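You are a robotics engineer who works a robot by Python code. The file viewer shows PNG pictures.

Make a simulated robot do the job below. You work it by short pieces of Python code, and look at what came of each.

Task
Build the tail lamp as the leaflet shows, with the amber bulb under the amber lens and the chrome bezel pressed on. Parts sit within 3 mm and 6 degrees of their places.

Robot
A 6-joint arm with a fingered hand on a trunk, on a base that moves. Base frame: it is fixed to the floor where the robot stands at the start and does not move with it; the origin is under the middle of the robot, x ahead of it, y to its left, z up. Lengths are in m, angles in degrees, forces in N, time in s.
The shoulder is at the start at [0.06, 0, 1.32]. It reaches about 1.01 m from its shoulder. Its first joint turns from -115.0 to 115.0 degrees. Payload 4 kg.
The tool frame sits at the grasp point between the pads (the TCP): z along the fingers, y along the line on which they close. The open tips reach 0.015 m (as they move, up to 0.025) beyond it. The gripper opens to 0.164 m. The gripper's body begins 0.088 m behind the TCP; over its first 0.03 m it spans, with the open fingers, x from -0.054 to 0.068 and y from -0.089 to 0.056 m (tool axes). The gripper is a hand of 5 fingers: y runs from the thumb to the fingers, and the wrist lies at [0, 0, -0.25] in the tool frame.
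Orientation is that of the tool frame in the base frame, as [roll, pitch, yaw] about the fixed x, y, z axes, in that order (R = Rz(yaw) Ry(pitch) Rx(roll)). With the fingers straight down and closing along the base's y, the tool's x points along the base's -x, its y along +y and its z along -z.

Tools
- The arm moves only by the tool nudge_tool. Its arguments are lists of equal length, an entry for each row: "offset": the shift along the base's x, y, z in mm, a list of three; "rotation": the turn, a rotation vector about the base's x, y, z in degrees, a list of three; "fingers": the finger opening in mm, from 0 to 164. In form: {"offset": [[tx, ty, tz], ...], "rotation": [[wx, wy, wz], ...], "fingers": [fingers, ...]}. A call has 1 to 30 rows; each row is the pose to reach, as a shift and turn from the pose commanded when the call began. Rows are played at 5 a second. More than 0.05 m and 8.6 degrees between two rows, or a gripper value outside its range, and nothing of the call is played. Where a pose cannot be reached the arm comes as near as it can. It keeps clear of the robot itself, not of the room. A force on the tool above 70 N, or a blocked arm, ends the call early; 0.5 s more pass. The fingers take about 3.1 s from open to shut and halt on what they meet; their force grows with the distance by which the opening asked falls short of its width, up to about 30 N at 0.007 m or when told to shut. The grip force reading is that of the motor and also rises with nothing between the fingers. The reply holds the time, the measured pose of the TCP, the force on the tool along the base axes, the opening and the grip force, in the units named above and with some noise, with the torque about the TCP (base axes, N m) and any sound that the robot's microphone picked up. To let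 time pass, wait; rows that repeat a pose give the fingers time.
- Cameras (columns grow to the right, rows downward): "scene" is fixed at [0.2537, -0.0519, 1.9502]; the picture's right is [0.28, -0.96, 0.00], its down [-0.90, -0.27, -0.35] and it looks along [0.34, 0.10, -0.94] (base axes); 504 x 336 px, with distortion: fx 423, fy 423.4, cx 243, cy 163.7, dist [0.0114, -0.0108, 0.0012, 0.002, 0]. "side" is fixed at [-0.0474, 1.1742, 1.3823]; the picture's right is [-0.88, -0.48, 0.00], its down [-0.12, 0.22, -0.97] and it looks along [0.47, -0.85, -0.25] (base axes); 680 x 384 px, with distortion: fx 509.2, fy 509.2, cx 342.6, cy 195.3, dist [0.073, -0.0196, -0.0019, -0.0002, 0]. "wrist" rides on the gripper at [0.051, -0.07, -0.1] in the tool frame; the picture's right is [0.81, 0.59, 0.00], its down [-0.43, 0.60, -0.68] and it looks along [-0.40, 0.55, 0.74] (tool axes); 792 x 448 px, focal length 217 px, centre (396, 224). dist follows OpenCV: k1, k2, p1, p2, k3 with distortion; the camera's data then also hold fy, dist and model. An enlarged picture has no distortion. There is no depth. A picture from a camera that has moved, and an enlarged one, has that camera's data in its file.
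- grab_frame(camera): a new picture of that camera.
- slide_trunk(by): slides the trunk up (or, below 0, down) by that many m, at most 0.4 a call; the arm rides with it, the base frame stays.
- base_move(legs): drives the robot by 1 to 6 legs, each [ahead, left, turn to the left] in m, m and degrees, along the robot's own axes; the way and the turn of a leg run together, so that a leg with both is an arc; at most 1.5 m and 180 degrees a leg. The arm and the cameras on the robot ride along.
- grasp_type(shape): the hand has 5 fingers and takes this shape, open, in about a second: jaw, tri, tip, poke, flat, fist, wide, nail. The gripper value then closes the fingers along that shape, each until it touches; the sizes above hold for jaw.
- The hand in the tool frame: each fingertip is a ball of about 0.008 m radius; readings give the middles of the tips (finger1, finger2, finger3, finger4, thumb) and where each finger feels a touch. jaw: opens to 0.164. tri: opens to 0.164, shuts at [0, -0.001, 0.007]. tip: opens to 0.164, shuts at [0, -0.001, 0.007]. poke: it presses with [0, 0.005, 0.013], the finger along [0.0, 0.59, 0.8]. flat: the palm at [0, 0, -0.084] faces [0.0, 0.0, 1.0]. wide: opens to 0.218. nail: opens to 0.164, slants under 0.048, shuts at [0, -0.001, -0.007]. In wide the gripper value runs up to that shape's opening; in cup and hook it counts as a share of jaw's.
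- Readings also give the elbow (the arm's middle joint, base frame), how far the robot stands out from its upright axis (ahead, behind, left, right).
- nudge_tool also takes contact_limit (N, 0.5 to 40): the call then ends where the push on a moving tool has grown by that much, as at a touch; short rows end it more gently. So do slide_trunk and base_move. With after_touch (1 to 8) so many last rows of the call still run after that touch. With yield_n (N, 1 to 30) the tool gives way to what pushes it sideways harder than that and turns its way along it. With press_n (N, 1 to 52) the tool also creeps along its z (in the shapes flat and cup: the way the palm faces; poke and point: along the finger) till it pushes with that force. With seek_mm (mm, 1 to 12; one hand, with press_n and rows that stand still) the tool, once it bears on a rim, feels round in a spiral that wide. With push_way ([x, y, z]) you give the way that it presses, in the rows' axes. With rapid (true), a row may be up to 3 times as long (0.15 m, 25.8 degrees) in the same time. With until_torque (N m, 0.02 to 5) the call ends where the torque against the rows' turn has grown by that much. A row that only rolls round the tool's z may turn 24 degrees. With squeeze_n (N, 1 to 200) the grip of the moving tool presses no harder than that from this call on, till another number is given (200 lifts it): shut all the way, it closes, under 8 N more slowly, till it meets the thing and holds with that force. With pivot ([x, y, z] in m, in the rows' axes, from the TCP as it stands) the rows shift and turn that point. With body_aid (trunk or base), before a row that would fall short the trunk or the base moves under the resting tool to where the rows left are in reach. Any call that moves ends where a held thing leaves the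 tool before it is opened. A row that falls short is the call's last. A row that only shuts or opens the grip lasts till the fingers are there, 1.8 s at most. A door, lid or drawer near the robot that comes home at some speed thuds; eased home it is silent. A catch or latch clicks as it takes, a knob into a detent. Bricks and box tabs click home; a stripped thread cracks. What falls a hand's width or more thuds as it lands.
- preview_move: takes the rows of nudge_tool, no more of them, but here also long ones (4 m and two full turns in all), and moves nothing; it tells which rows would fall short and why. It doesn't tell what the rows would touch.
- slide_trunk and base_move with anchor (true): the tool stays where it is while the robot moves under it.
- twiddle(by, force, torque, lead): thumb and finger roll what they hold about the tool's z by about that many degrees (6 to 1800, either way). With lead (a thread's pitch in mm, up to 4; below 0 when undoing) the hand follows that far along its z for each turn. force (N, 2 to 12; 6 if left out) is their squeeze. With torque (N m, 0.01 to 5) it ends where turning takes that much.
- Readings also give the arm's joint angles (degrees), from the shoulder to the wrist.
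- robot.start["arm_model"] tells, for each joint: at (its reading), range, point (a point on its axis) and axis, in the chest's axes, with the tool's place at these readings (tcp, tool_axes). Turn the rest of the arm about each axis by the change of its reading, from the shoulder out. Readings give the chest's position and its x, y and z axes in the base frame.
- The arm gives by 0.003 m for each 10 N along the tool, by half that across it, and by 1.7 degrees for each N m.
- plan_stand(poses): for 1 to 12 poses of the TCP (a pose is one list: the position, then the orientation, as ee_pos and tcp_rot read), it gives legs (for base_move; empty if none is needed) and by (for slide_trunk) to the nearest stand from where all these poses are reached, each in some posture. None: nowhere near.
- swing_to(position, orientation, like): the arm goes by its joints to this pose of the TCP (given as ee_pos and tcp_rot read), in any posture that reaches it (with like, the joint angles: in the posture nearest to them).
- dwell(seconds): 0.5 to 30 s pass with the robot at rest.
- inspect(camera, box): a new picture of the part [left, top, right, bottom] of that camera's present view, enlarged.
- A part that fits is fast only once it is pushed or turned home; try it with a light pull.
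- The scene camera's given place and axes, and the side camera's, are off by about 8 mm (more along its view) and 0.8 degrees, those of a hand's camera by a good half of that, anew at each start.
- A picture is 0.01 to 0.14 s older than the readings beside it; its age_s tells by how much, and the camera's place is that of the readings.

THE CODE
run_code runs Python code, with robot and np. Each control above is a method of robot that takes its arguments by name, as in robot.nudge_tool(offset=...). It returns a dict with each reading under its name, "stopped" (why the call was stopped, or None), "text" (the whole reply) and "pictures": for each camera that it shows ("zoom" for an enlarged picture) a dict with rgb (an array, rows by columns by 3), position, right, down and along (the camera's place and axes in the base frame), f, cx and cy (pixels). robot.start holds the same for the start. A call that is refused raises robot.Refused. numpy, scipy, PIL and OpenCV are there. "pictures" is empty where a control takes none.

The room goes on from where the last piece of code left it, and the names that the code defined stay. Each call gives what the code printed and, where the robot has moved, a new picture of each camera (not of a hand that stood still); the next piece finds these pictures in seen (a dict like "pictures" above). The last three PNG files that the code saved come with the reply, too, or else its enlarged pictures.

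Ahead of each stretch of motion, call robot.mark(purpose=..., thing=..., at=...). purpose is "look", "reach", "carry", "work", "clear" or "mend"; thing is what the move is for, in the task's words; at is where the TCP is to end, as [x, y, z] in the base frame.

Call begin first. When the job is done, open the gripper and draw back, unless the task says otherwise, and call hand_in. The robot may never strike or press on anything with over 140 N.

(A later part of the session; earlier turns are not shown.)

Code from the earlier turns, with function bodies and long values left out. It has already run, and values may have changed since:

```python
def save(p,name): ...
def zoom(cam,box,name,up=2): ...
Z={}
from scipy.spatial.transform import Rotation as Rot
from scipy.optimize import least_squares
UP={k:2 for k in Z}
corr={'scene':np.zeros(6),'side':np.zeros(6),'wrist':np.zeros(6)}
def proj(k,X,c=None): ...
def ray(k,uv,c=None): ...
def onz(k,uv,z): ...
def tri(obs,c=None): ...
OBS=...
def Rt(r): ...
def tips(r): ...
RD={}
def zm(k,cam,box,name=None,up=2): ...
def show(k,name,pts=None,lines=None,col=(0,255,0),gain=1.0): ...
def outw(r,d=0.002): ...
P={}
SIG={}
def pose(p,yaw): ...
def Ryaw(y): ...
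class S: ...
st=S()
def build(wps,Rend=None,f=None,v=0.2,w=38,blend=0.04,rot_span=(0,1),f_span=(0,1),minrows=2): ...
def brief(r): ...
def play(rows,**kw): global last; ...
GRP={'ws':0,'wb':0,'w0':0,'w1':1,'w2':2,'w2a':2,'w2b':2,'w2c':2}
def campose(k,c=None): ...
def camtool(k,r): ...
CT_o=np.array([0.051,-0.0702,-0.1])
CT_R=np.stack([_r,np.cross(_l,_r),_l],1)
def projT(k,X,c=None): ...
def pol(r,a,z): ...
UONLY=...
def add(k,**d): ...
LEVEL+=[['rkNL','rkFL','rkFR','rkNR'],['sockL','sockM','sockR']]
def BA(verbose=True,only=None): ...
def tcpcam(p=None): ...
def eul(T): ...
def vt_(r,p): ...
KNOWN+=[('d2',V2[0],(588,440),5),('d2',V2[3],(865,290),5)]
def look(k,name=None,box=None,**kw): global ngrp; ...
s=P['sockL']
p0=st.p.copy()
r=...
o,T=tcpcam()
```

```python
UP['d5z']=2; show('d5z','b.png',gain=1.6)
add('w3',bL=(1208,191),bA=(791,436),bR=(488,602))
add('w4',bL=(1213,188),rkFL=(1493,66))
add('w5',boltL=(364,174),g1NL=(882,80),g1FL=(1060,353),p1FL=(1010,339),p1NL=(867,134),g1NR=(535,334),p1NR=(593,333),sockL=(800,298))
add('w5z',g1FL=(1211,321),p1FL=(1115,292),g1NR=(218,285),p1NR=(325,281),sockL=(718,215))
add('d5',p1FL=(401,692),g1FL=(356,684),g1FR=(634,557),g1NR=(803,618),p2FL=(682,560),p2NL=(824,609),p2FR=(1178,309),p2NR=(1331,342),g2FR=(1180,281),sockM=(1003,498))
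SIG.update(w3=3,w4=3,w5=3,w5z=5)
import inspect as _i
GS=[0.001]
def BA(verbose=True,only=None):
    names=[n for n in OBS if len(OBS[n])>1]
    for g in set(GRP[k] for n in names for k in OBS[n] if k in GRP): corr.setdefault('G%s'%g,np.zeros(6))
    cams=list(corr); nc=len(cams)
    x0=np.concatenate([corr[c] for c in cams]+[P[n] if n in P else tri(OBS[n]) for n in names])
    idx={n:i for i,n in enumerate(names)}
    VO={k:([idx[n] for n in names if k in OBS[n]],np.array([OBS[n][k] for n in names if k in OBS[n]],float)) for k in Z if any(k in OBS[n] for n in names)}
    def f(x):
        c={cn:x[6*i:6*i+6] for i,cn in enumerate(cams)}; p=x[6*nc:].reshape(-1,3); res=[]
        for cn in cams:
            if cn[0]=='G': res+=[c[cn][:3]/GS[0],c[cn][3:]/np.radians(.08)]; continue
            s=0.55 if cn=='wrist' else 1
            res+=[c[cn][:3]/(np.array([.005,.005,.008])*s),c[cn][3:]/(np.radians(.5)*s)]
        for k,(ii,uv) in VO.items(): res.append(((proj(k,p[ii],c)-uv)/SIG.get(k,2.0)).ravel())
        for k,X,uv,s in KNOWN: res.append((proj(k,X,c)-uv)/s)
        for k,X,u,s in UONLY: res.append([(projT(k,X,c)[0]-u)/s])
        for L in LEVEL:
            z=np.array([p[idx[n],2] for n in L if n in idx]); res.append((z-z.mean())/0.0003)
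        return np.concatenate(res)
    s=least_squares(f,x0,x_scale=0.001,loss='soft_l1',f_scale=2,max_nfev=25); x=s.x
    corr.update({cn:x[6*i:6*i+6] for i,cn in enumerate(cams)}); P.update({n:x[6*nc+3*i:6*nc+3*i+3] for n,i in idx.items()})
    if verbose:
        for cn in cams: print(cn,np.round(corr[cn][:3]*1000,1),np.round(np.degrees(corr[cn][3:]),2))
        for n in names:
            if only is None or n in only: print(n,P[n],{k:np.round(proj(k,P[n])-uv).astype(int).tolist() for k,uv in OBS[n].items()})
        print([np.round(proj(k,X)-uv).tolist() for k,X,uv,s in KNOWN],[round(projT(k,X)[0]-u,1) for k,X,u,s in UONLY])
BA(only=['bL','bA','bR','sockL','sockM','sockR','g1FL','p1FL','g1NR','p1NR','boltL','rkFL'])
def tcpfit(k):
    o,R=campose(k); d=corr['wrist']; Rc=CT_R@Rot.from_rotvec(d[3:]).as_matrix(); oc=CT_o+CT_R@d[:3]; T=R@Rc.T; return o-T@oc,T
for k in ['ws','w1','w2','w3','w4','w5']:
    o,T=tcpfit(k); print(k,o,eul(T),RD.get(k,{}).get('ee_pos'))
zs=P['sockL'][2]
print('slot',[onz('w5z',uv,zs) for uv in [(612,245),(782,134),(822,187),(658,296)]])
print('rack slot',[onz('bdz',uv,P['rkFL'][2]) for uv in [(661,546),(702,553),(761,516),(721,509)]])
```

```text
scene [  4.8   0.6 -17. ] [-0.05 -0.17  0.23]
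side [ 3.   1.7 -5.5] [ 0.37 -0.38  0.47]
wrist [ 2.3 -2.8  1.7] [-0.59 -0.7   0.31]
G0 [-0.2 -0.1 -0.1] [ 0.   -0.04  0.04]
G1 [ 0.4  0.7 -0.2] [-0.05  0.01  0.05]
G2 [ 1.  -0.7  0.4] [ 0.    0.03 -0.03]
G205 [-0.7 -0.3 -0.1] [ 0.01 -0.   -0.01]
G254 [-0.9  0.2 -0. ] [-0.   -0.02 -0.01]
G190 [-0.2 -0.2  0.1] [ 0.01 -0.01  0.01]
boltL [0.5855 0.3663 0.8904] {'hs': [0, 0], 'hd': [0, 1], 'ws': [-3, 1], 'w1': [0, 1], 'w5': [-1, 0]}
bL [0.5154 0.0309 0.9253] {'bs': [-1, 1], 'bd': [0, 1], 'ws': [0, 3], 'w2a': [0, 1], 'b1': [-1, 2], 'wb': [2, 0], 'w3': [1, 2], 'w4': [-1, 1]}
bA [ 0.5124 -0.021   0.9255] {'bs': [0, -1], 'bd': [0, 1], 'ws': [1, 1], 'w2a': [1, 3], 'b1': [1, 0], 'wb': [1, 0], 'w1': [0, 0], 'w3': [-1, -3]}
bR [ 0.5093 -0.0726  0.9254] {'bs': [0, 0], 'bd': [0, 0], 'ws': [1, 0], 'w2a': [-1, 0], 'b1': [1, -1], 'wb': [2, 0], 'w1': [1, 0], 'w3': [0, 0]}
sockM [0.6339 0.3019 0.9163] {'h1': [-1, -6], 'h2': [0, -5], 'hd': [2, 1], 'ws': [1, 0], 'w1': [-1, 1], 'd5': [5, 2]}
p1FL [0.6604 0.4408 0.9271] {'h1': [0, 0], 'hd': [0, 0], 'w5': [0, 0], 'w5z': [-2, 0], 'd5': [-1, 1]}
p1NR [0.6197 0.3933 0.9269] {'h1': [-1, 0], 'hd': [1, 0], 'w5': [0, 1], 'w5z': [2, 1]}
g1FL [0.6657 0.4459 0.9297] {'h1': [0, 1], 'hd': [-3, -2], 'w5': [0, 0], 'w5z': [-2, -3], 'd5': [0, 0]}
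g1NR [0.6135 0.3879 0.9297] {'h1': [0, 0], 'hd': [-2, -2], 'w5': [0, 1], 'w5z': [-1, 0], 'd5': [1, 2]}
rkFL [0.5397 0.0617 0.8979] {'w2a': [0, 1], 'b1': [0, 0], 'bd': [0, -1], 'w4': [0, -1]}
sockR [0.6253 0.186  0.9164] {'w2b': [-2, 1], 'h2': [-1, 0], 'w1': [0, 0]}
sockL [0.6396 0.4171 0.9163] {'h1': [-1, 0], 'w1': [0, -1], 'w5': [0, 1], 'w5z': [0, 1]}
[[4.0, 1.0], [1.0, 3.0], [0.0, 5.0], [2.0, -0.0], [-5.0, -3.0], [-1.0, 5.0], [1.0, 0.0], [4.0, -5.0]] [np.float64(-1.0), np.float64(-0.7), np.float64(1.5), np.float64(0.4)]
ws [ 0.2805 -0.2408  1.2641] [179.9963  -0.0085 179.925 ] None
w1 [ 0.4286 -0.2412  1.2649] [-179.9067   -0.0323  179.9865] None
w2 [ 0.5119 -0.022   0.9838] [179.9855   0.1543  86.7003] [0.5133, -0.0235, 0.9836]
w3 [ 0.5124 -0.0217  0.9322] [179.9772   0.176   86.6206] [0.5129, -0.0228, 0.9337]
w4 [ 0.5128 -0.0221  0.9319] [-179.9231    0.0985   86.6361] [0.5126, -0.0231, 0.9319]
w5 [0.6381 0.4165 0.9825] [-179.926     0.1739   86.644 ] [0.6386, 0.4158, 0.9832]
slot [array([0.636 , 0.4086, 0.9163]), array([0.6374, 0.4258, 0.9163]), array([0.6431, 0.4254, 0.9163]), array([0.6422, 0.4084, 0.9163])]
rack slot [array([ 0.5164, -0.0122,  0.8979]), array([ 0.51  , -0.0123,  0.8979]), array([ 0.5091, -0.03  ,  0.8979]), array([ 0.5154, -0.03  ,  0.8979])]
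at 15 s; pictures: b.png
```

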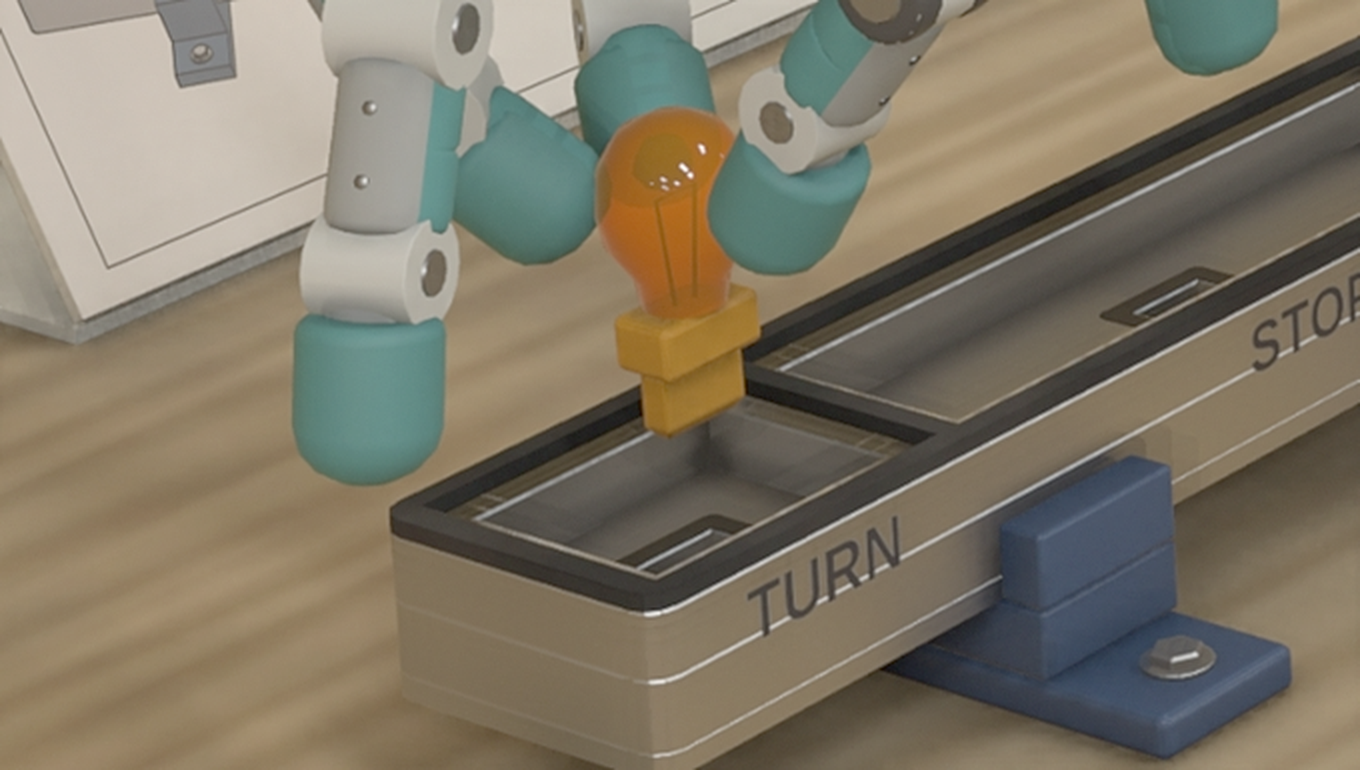

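```python
YAW=np.degrees(np.arctan2(*(P['sockL']-P['sockR'])[[1,0]])); print('housing yaw',YAW)
RH=Rot.from_euler('z',YAW,degrees=True).as_matrix()  # x along housing (+y base), y toward the robot (-x base)
def bulbpts(d):
    wl,ww,zb,cl,cw,zc,zt,ft,fb,zfb=d
    m={'g':[0,0,0]}
    for a,sa in (('L',1),('R',-1)):
        for b,sb in (('N',1),('F',-1)):
            m['w'+a+b]=[sa*wl/2,sb*ww/2,zb]; m['cb'+a+b]=[sa*cl/2,sb*cw/2,zc]; m['ct'+a+b]=[sa*cl/2,sb*cw/2,zt]
        m['ft'+a]=[sa*ft,0,0]; m['fb'+a]=[sa*fb,0,zfb]
    return {k:np.array(v)/1000 for k,v in m.items()}
D0=np.array([16,5,-37,19,11,-27,-19.5,4,2,-19.])
def fitbulb(obs,g0,D=None,sig=None):
    def f(x):
        R=Rot.from_rotvec(x[3:6]).as_matrix()@RH; m=bulbpts(x[6:] if D is None else D); res=[]
        for k,o in obs.items():
            for n,uv in o.items(): res+=list((proj(k,x[:3]+R@m[n])-uv)/(sig or {}).get(k,2.5))
        if D is None: res+=list((x[6:]-D0)/2)
        res+=list(x[3:6]/np.radians(6))
        return np.array(res)
    s=least_squares(f,np.r_[g0,0,0,0,D0] if D is None else np.r_[g0,0,0,0],x_scale=np.r_[[.001]*3,[.01]*3,[1]*10][:16 if D is None else 6]); x=s.x
    R=Rot.from_rotvec(x[3:6]).as_matrix()@RH; d=x[6:] if D is None else D
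    print('globe',x[:3],'rot',np.degrees(x[3:6]),'dims',d,'rms',np.sqrt(np.mean(s.fun**2)))
    tip=x[:3]+R@np.array([0,0,d[2]/1000]); print('tip',tip)
    return x[:3],R,d,tip
def bulblines(g,R,d):
    m={k:g+R@v for k,v in bulbpts(d).items()}
    return [[m[p+c] for c in ('LN','LF','RF','RN','LN')] for p in ('w','cb','ct')]+[[m['fbL'],m['ftL'],m['ftR'],m['fbR']]]
ob={'w5z':dict(g=(696,668),ftR=(640,693),ftL=(751,636),fbR=(668,510),fbL=(716,482),wLN=(759,278),wLF=(796,324),ctLN=(762,369),ctLF=(848,478)),
    'd5z':dict(g=(674,186),ftL=(657,202),ftR=(694,187),fbL=(675,306),fbR=(695,297),wLF=(645,427),wLN=(669,437),wRN=(745,399),ctLF=(615,318),ctLN=(663,335),ctRN=(757,291),cbLF=(619,365),cbLN=(665,380),cbRN=(761,335))}
g,Rb,DB,tip=fitbulb(ob,np.array([.638,.4165,.975]),sig={'w5z':4})
print(P['sockL'],tip-P['sockL'])
show('w5z','a.png',lines=bulblines(g,Rb,DB),pts=[list(g)+[.012]],gain=1.6); show('d5z','b.png',lines=bulblines(g,Rb,DB),pts=[list(g)+[.012]],gain=1.6)
show('bdz','c.png',lines=bulblines(P['bL'],RH,DB)+bulblines(P['bR'],RH,DB))
```

```text
housing yaw 86.46139248954145
globe [0.6374 0.4174 0.9765] rot [-1.5882  0.2356 -2.6853] dims [ 15.7535   4.9702 -36.7747  18.9896  10.6072 -26.2071 -18.775    4.0243   2.0058 -18.2351] rms 0.5215842141331181
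tip [0.6372 0.4164 0.9397]
[0.6396 0.4171 0.9163] [-0.0024 -0.0007  0.0234]
at 15 s; pictures: a.png, b.png, c.png
```

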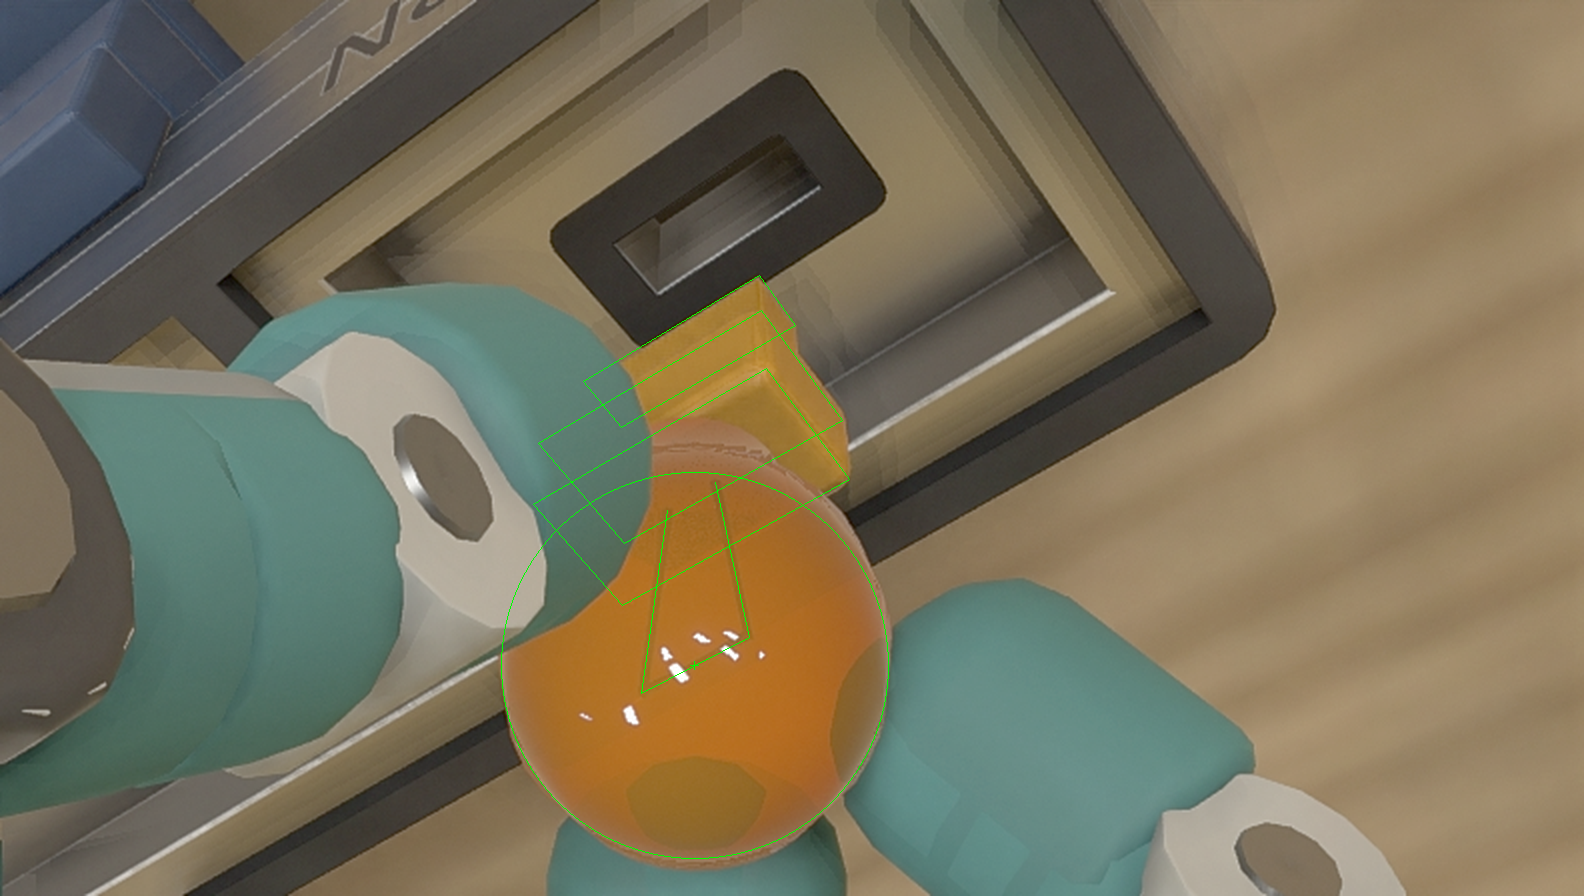

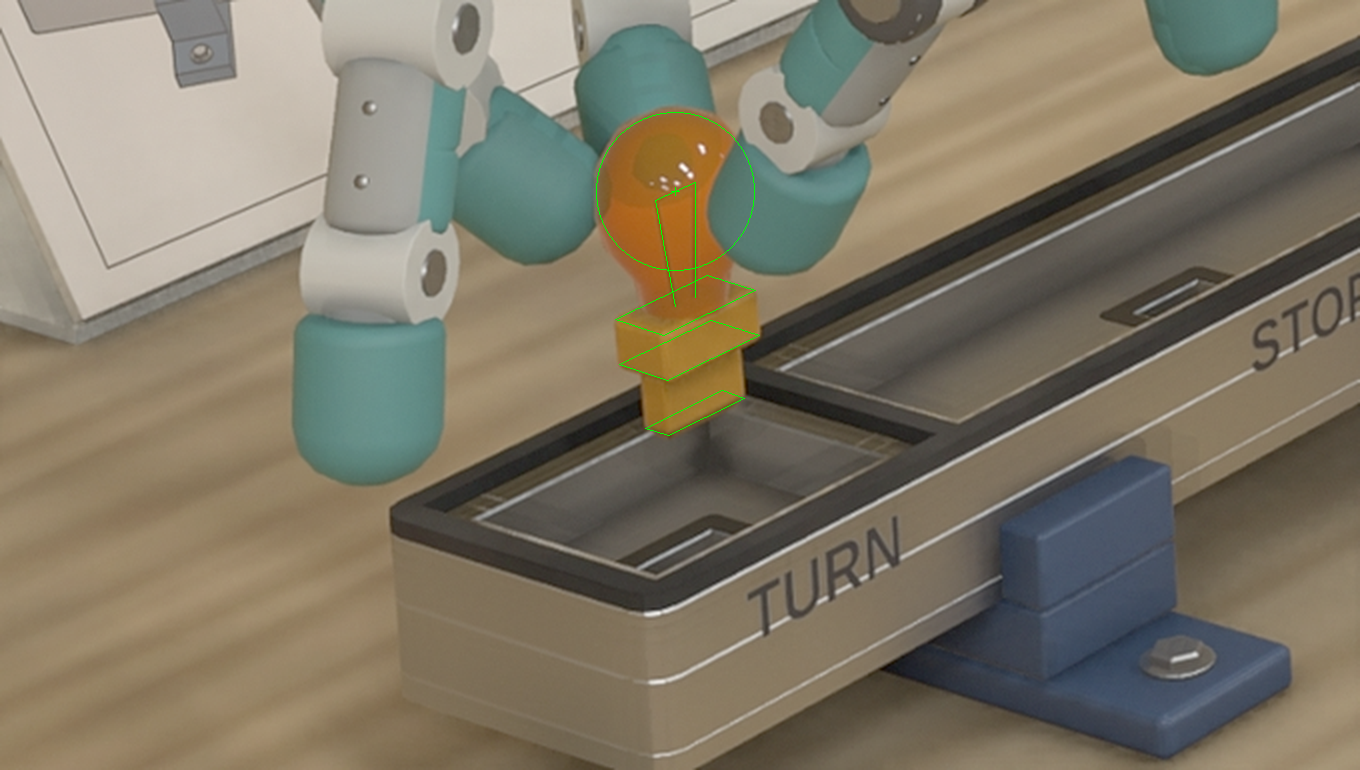

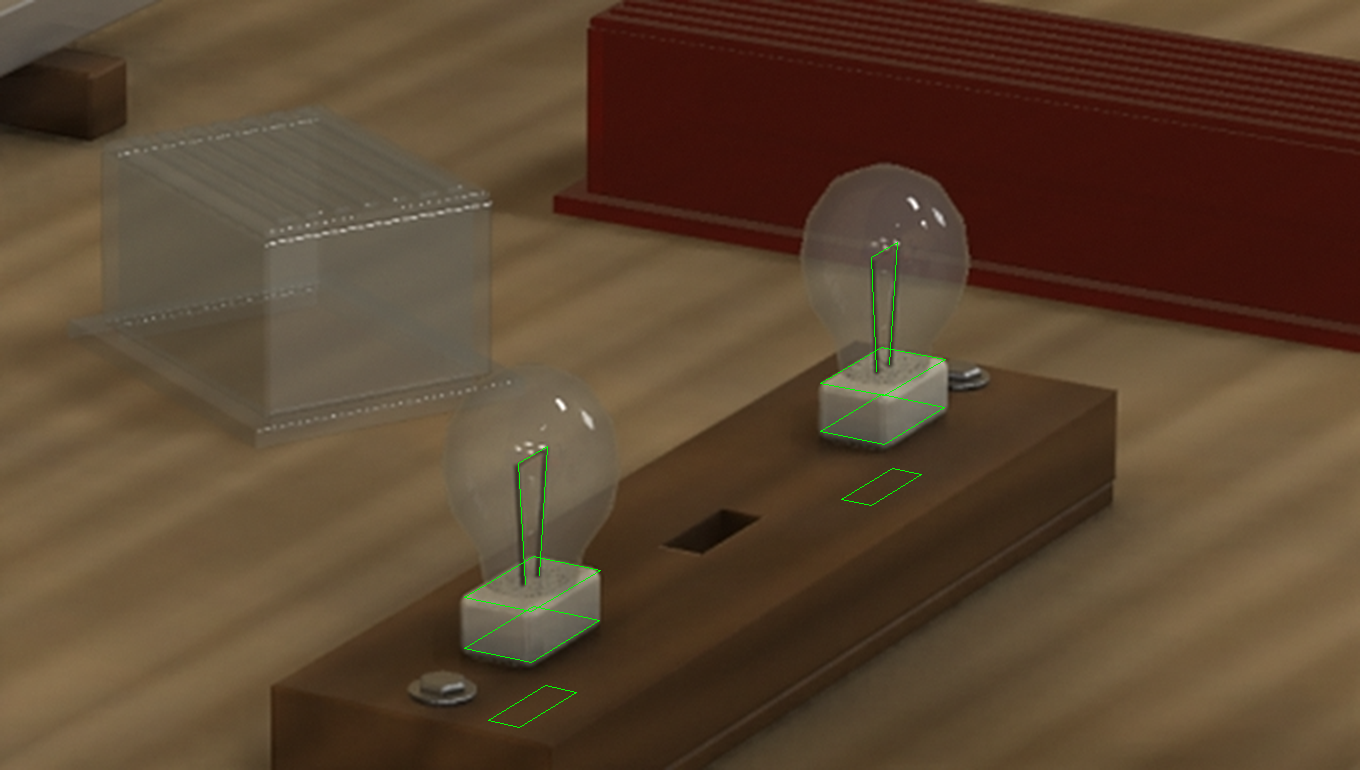

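```python
def correct(k,tip,Rb,target,Rt_=None,v=0.04,**kw):
    o,T=tcpfit(k); dR=Rot.from_matrix((RH if Rt_ is None else Rt_)@Rb.T)
    new=target-dR.apply(tip-o); d=new-o; print('shift',d*1000,'turn',dR.as_rotvec(degrees=True))
    return d,dR
d,dR=correct('w5z',tip,Rb,P['sockL']+[0,0,0.003])
r=play(build([st.p+d*[1,1,0.5],st.p+d],dR*st.R,v=0.035,blend=0.008,rot_span=(0,0.6)))
look('w6','a.png',[370,145,440,235],gain=1.8)
zm('d6','side',[205,255,261,311]); show('d6','b.png',gain=1.6)
```

```text
shift [  2.2594  -0.4307 -20.4198] turn [ 1.5882 -0.2356  2.6853]
{'stopped': None, 't': 16.6, 'ee_pos': [0.6425, 0.4146, 0.9617], 'tcp_rot': [179.8, -1.8, 89.1], 'wrist_force': [0.3, -0.2, -0.3], 'ft_torque': [-0.02, 0.0, 0.03], 'width': 0.0213, 'grasp_force': 9.7, 'fingertips': [[0.0887, -0.0288, 0.0046], [0.0106, 0.0143, 0.0064], [-0.0105, 0.0145, 0.0057], [-0.0886, -0.0287, 0.0046], [-0.0004, -0.0179, 0.0061]], 'touch': [None, [0.0065, 0.0103, 0.0081], [-0.0058, 0.0095, 0.0068], None, [0.0014, -0.012, 0.0072]], 'joint angles': [-43.2, 52.9, 0.0, 87.8, 2.0, 37.8, 42.3], "joints allow a turn about the tool's z of": [130.0, -210.0]}
at 17 s; pictures: scene, wrist, side, a.png, b.png
```

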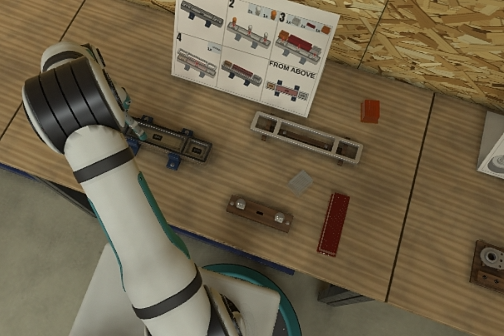

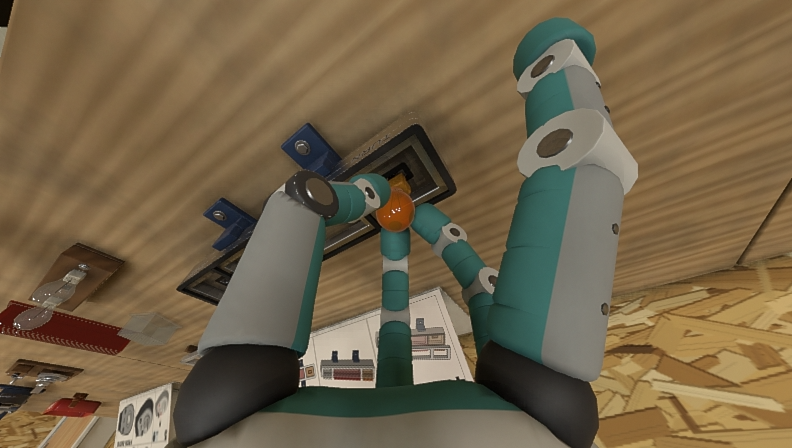

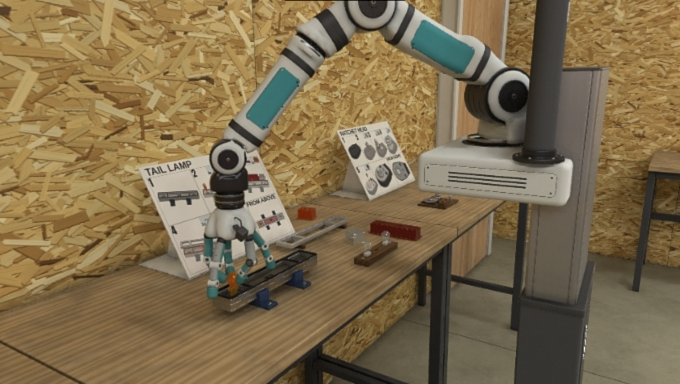

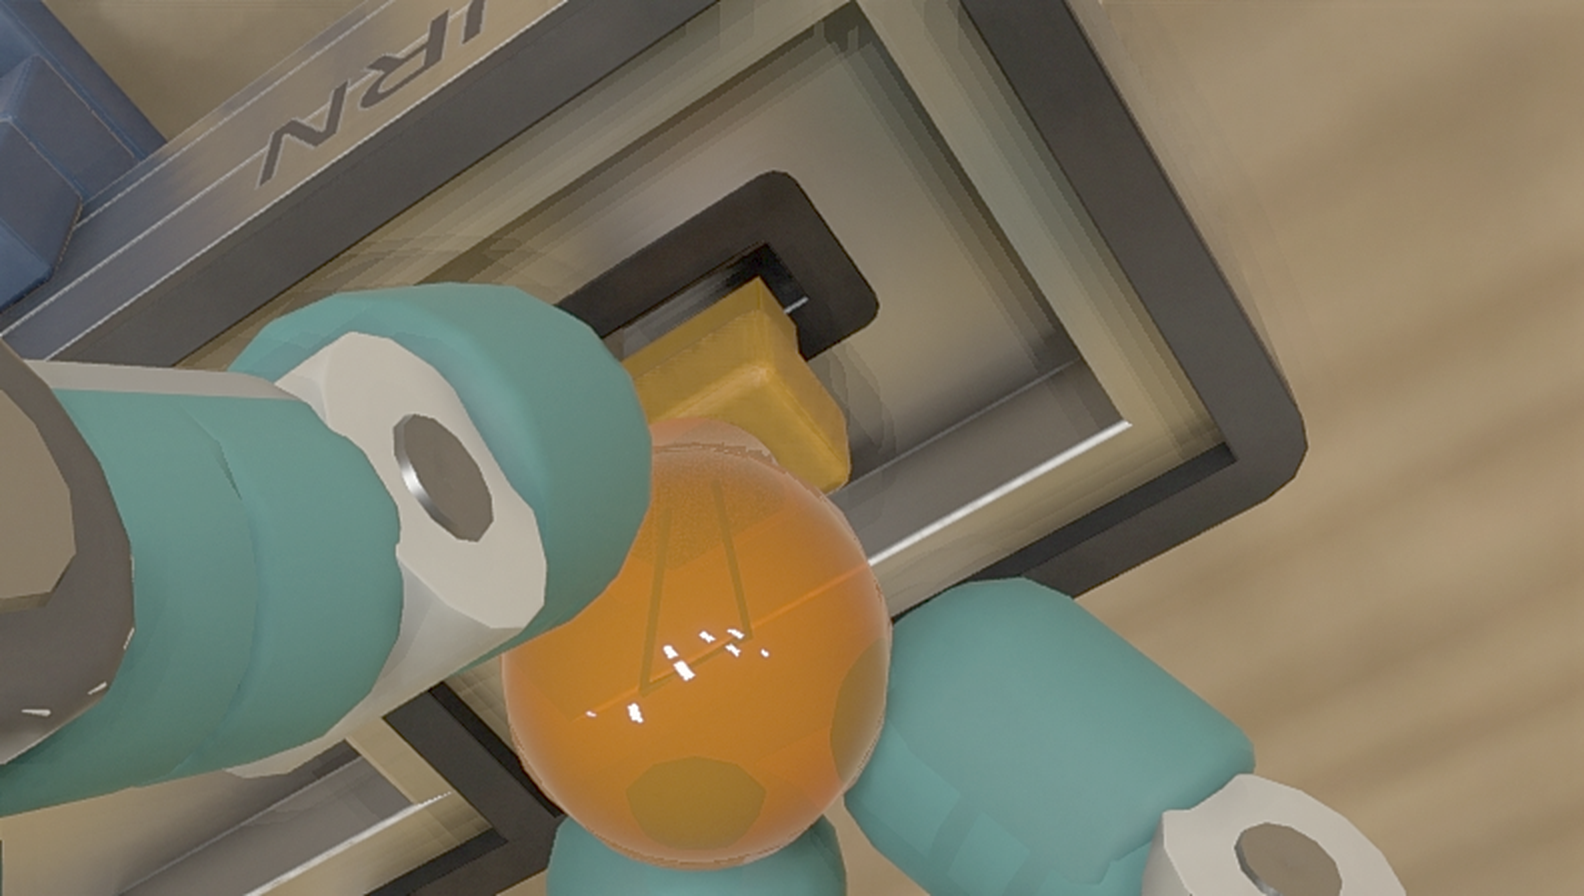

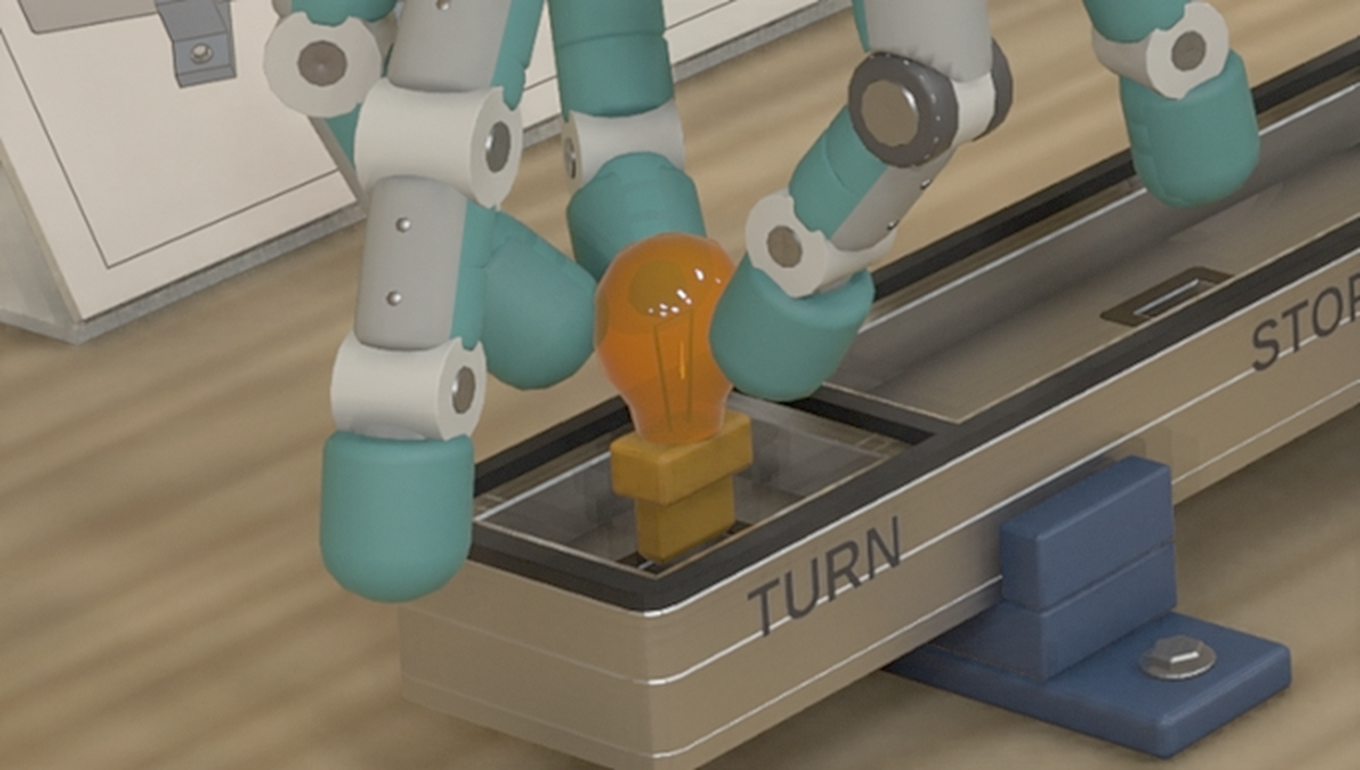

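```python
zs=P['sockL'][2]
for nm,c in (('L',P['sockL']),('M',(P['sockL']+P['sockR'])/2),('R',P['sockR'])):
    for a,sa in (('L',1),('R',-1)):
        for b,sb in (('N',1),('F',-1)):
            P['sl'+nm+a+b]=c+RH@np.array([sa*.0086,sb*.0030,0])
def resect(k,obs,sig=3):
    G='G%s'%GRP[k]; corr.setdefault(G,np.zeros(6))
    def f(x):
        c=dict(corr); c[G]=x
        res=[x[:3]/0.0015,x[3:]/np.radians(.1)]
        for kk,o in (obs if k in obs else {k:obs}).items():
            for n,uv in o.items(): res.append((proj(kk,P[n],c)-uv)/sig)
        return np.concatenate(res)
    s=least_squares(f,corr[G],x_scale=.001); corr[G]=s.x; print('resect',np.round(s.x[:3]*1000,1),np.round(np.degrees(s.x[3:]),2),np.round(s.fun[6:]*sig)); print('tcp',tcpfit(k)[0],eul(tcpfit(k)[1]))
resect('w6',dict(g1FL=(1236,459),p1FL=(1131,424),p1NL=(857,1),slLLN=(767,243),slLLF=(808,300),p2FL=(450,794)))
ob6={'w6':ob['w5z'],'d6':dict(g=(674,314),ftL=(655,326),ftR=(692,311),fbL=(670,427),fbR=(690,419),wLF=(638,552),wLN=(662,562),wRN=(735,525),ctLF=(611,443),ctLN=(658,461),ctRN=(751,417),cbLF=(613,492),cbLN=(660,506),cbRN=(753,463))}
g,Rb,_,tip=fitbulb(ob6,np.array([.638,.4165,.955]),D=DB,sig={'w6':4}); print((tip-P['sockL'])*1000)
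```

```text
resect [-0.2 -0.1 -3.1] [ 0.   -0.13  0.11] [ -4.  -6.  -2.  -2.   5.   6.   7.  -2.   9.  -0. -17.   4.]
tcp [0.639  0.4156 0.9644] [179.9363  -1.7761  89.0047]
globe [0.6409 0.415  0.9544] rot [1.427  0.4409 0.2287] dims [ 15.7535   4.9702 -36.7747  18.9896  10.6072 -26.2071 -18.775    4.0243   2.0058 -18.2351] rms 1.1596806117378438
tip [0.6406 0.4159 0.9177]
[ 1.0323 -1.1987  1.3545]
at 17 s; pictures: none, as the robot has not moved
```

```python
def resect(k,obs,sig=3,rs=.2):
    G='G%s'%GRP[k]; corr[G]=np.zeros(6)
    def f(x):
        c=dict(corr); c[G]=x
        res=[x[:3]/0.0015,x[3:]/np.radians(rs)]
        for kk,o in (obs if k in obs else {k:obs}).items():
            for n,uv in o.items(): res.append((proj(kk,P[n],c)-uv)/sig)
        return np.concatenate(res)
    s=least_squares(f,corr[G],x_scale=.001,loss='soft_l1'); corr[G]=s.x; print('resect',np.round(s.x[:3]*1000,1),np.round(np.degrees(s.x[3:]),2),np.round(s.fun[6:]*sig)); print('tcp',tcpfit(k)[0],eul(tcpfit(k)[1]))
resect('w6',dict(g1FL=(1236,459),p1FL=(1131,424),p1NL=(857,1),slLLN=(767,243),slLLF=(808,300),g1FR=(560,817)))
g,Rb,_,tip=fitbulb(ob6,np.array([.638,.4165,.955]),D=DB,sig={'w6':4}); print((tip-P['sockL'])*1000)
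show('w6','a.png',lines=bulblines(g,Rb,DB),pts=list(P.values()),gain=1.6)
look('w6f','b.png',gain=1.5,pts=list(P.values()))
```

```text
resect [ 0.  -0.7 -0.1] [ 0.04 -0.07  0.14] [ -1.  -2.  -0.   1.   0.   1.   2.  -2.   4.   1. -16.   0.]
tcp [0.6404 0.4151 0.9617] [179.9251  -1.8474  89.0243]
globe [0.6404 0.4159 0.9548] rot [ 0.7126 -0.067  -0.2201] dims [ 15.7535   4.9702 -36.7747  18.9896  10.6072 -26.2071 -18.775    4.0243   2.0058 -18.2351] rms 0.8778120188621349
tip [0.6404 0.4163 0.918 ]
[ 0.8217 -0.8151  1.7016]
at 17 s; pictures: a.png, b.png
```

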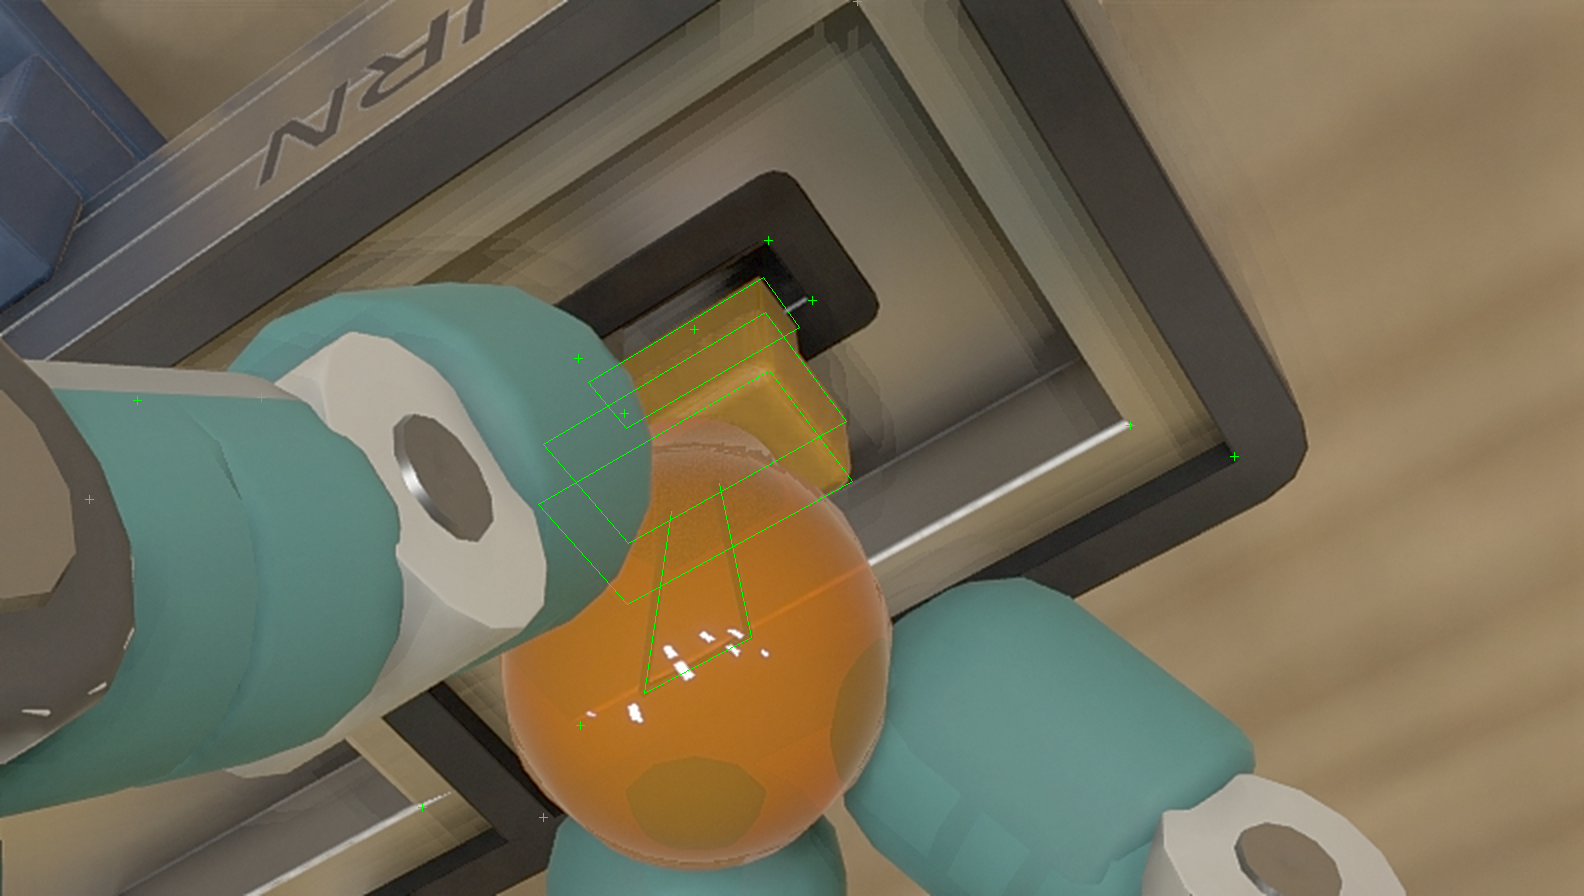

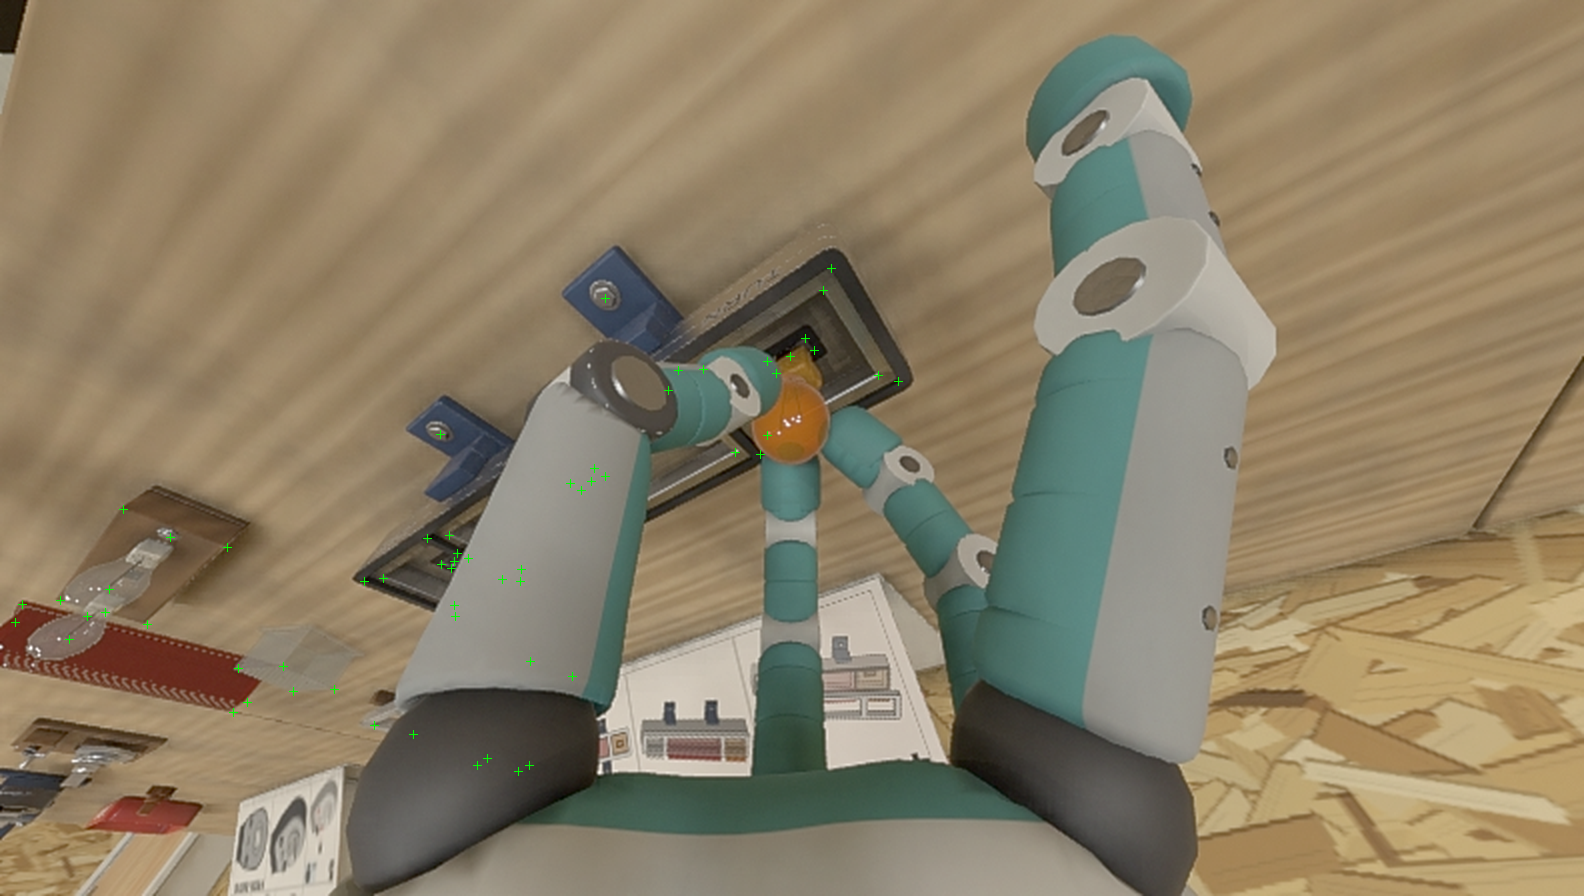

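```python
robot.mark(purpose='work',thing='amber bulb',at=[0.64,0.416,0.949])
zsq=[0,-1,-2.5,-4.5,-7,-9.5,-11.5,-13,-14.5]
r=play(dict(offset=[[-0.7,0.9,z] for z in zsq],rotation=[[0,0,0]]*len(zsq),fingers=[0]*len(zsq)),contact_limit=7); print(r['text'][:300])
look('w7','a.png',[370,145,440,235],gain=1.8)
zm('d7','side',[205,255,261,311]); show('d7','b.png',gain=1.6,lines=bulblines(P['sockL']+[0,0,.0265],RH,DB))
```

```text
{'stopped': None, 't': 18.9, 'ee_pos': [0.6411, 0.4143, 0.9503], 'tcp_rot': [179.7, -1.9, 89.2], 'wrist_force': [2.6, 0.8, 4.2], 'ft_torque': [-0.02, -0.04, 0.03], 'width': 0.0216, 'grasp_force': 14.2, 'fingertips': [[0.0887, -0.0288, 0.0046], [0.011, 0.0139, 0.0068], [-0.0105, 0.0145, 0.0057], [-0.0886, -0.0287, 0.0046], [0.0, -0.0173, 0.0061]], 'touch': [None, [0.007, 0.0109, 0.0075], [-0.005, 0.0109, 0.008], None, [0.0005, -0.0112, 0.0061]], 'joint angles': [-43.4, 54.2, 0.0, 87.5, 2.0, 36.6, 42.6], "joints allow a turn about the tool's z of": [130.0, -210.0], 'heard': 'snap'}
t: 18.9
ee_pos: [0.6411, 0.4143, 0.9503]
tcp_rot: [179.7, -1.9, 89.2]
wrist_force: [2.6, 0.8, 4.2]
ft_torque: [-0.02, -0.04, 0.03]
width: 0.0216
grasp_force: 14.2
shape: tri
fingertips: [[0.0887, -0.0288, 0.0046], [0.011, 0.0139, 0.0068], [-0.0105, 0.0145, 0.0057], [-0.0886, -0.0287, 0.0046], [0.0,
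at 19 s; pictures: scene, wrist, side, a.png, b.png
```

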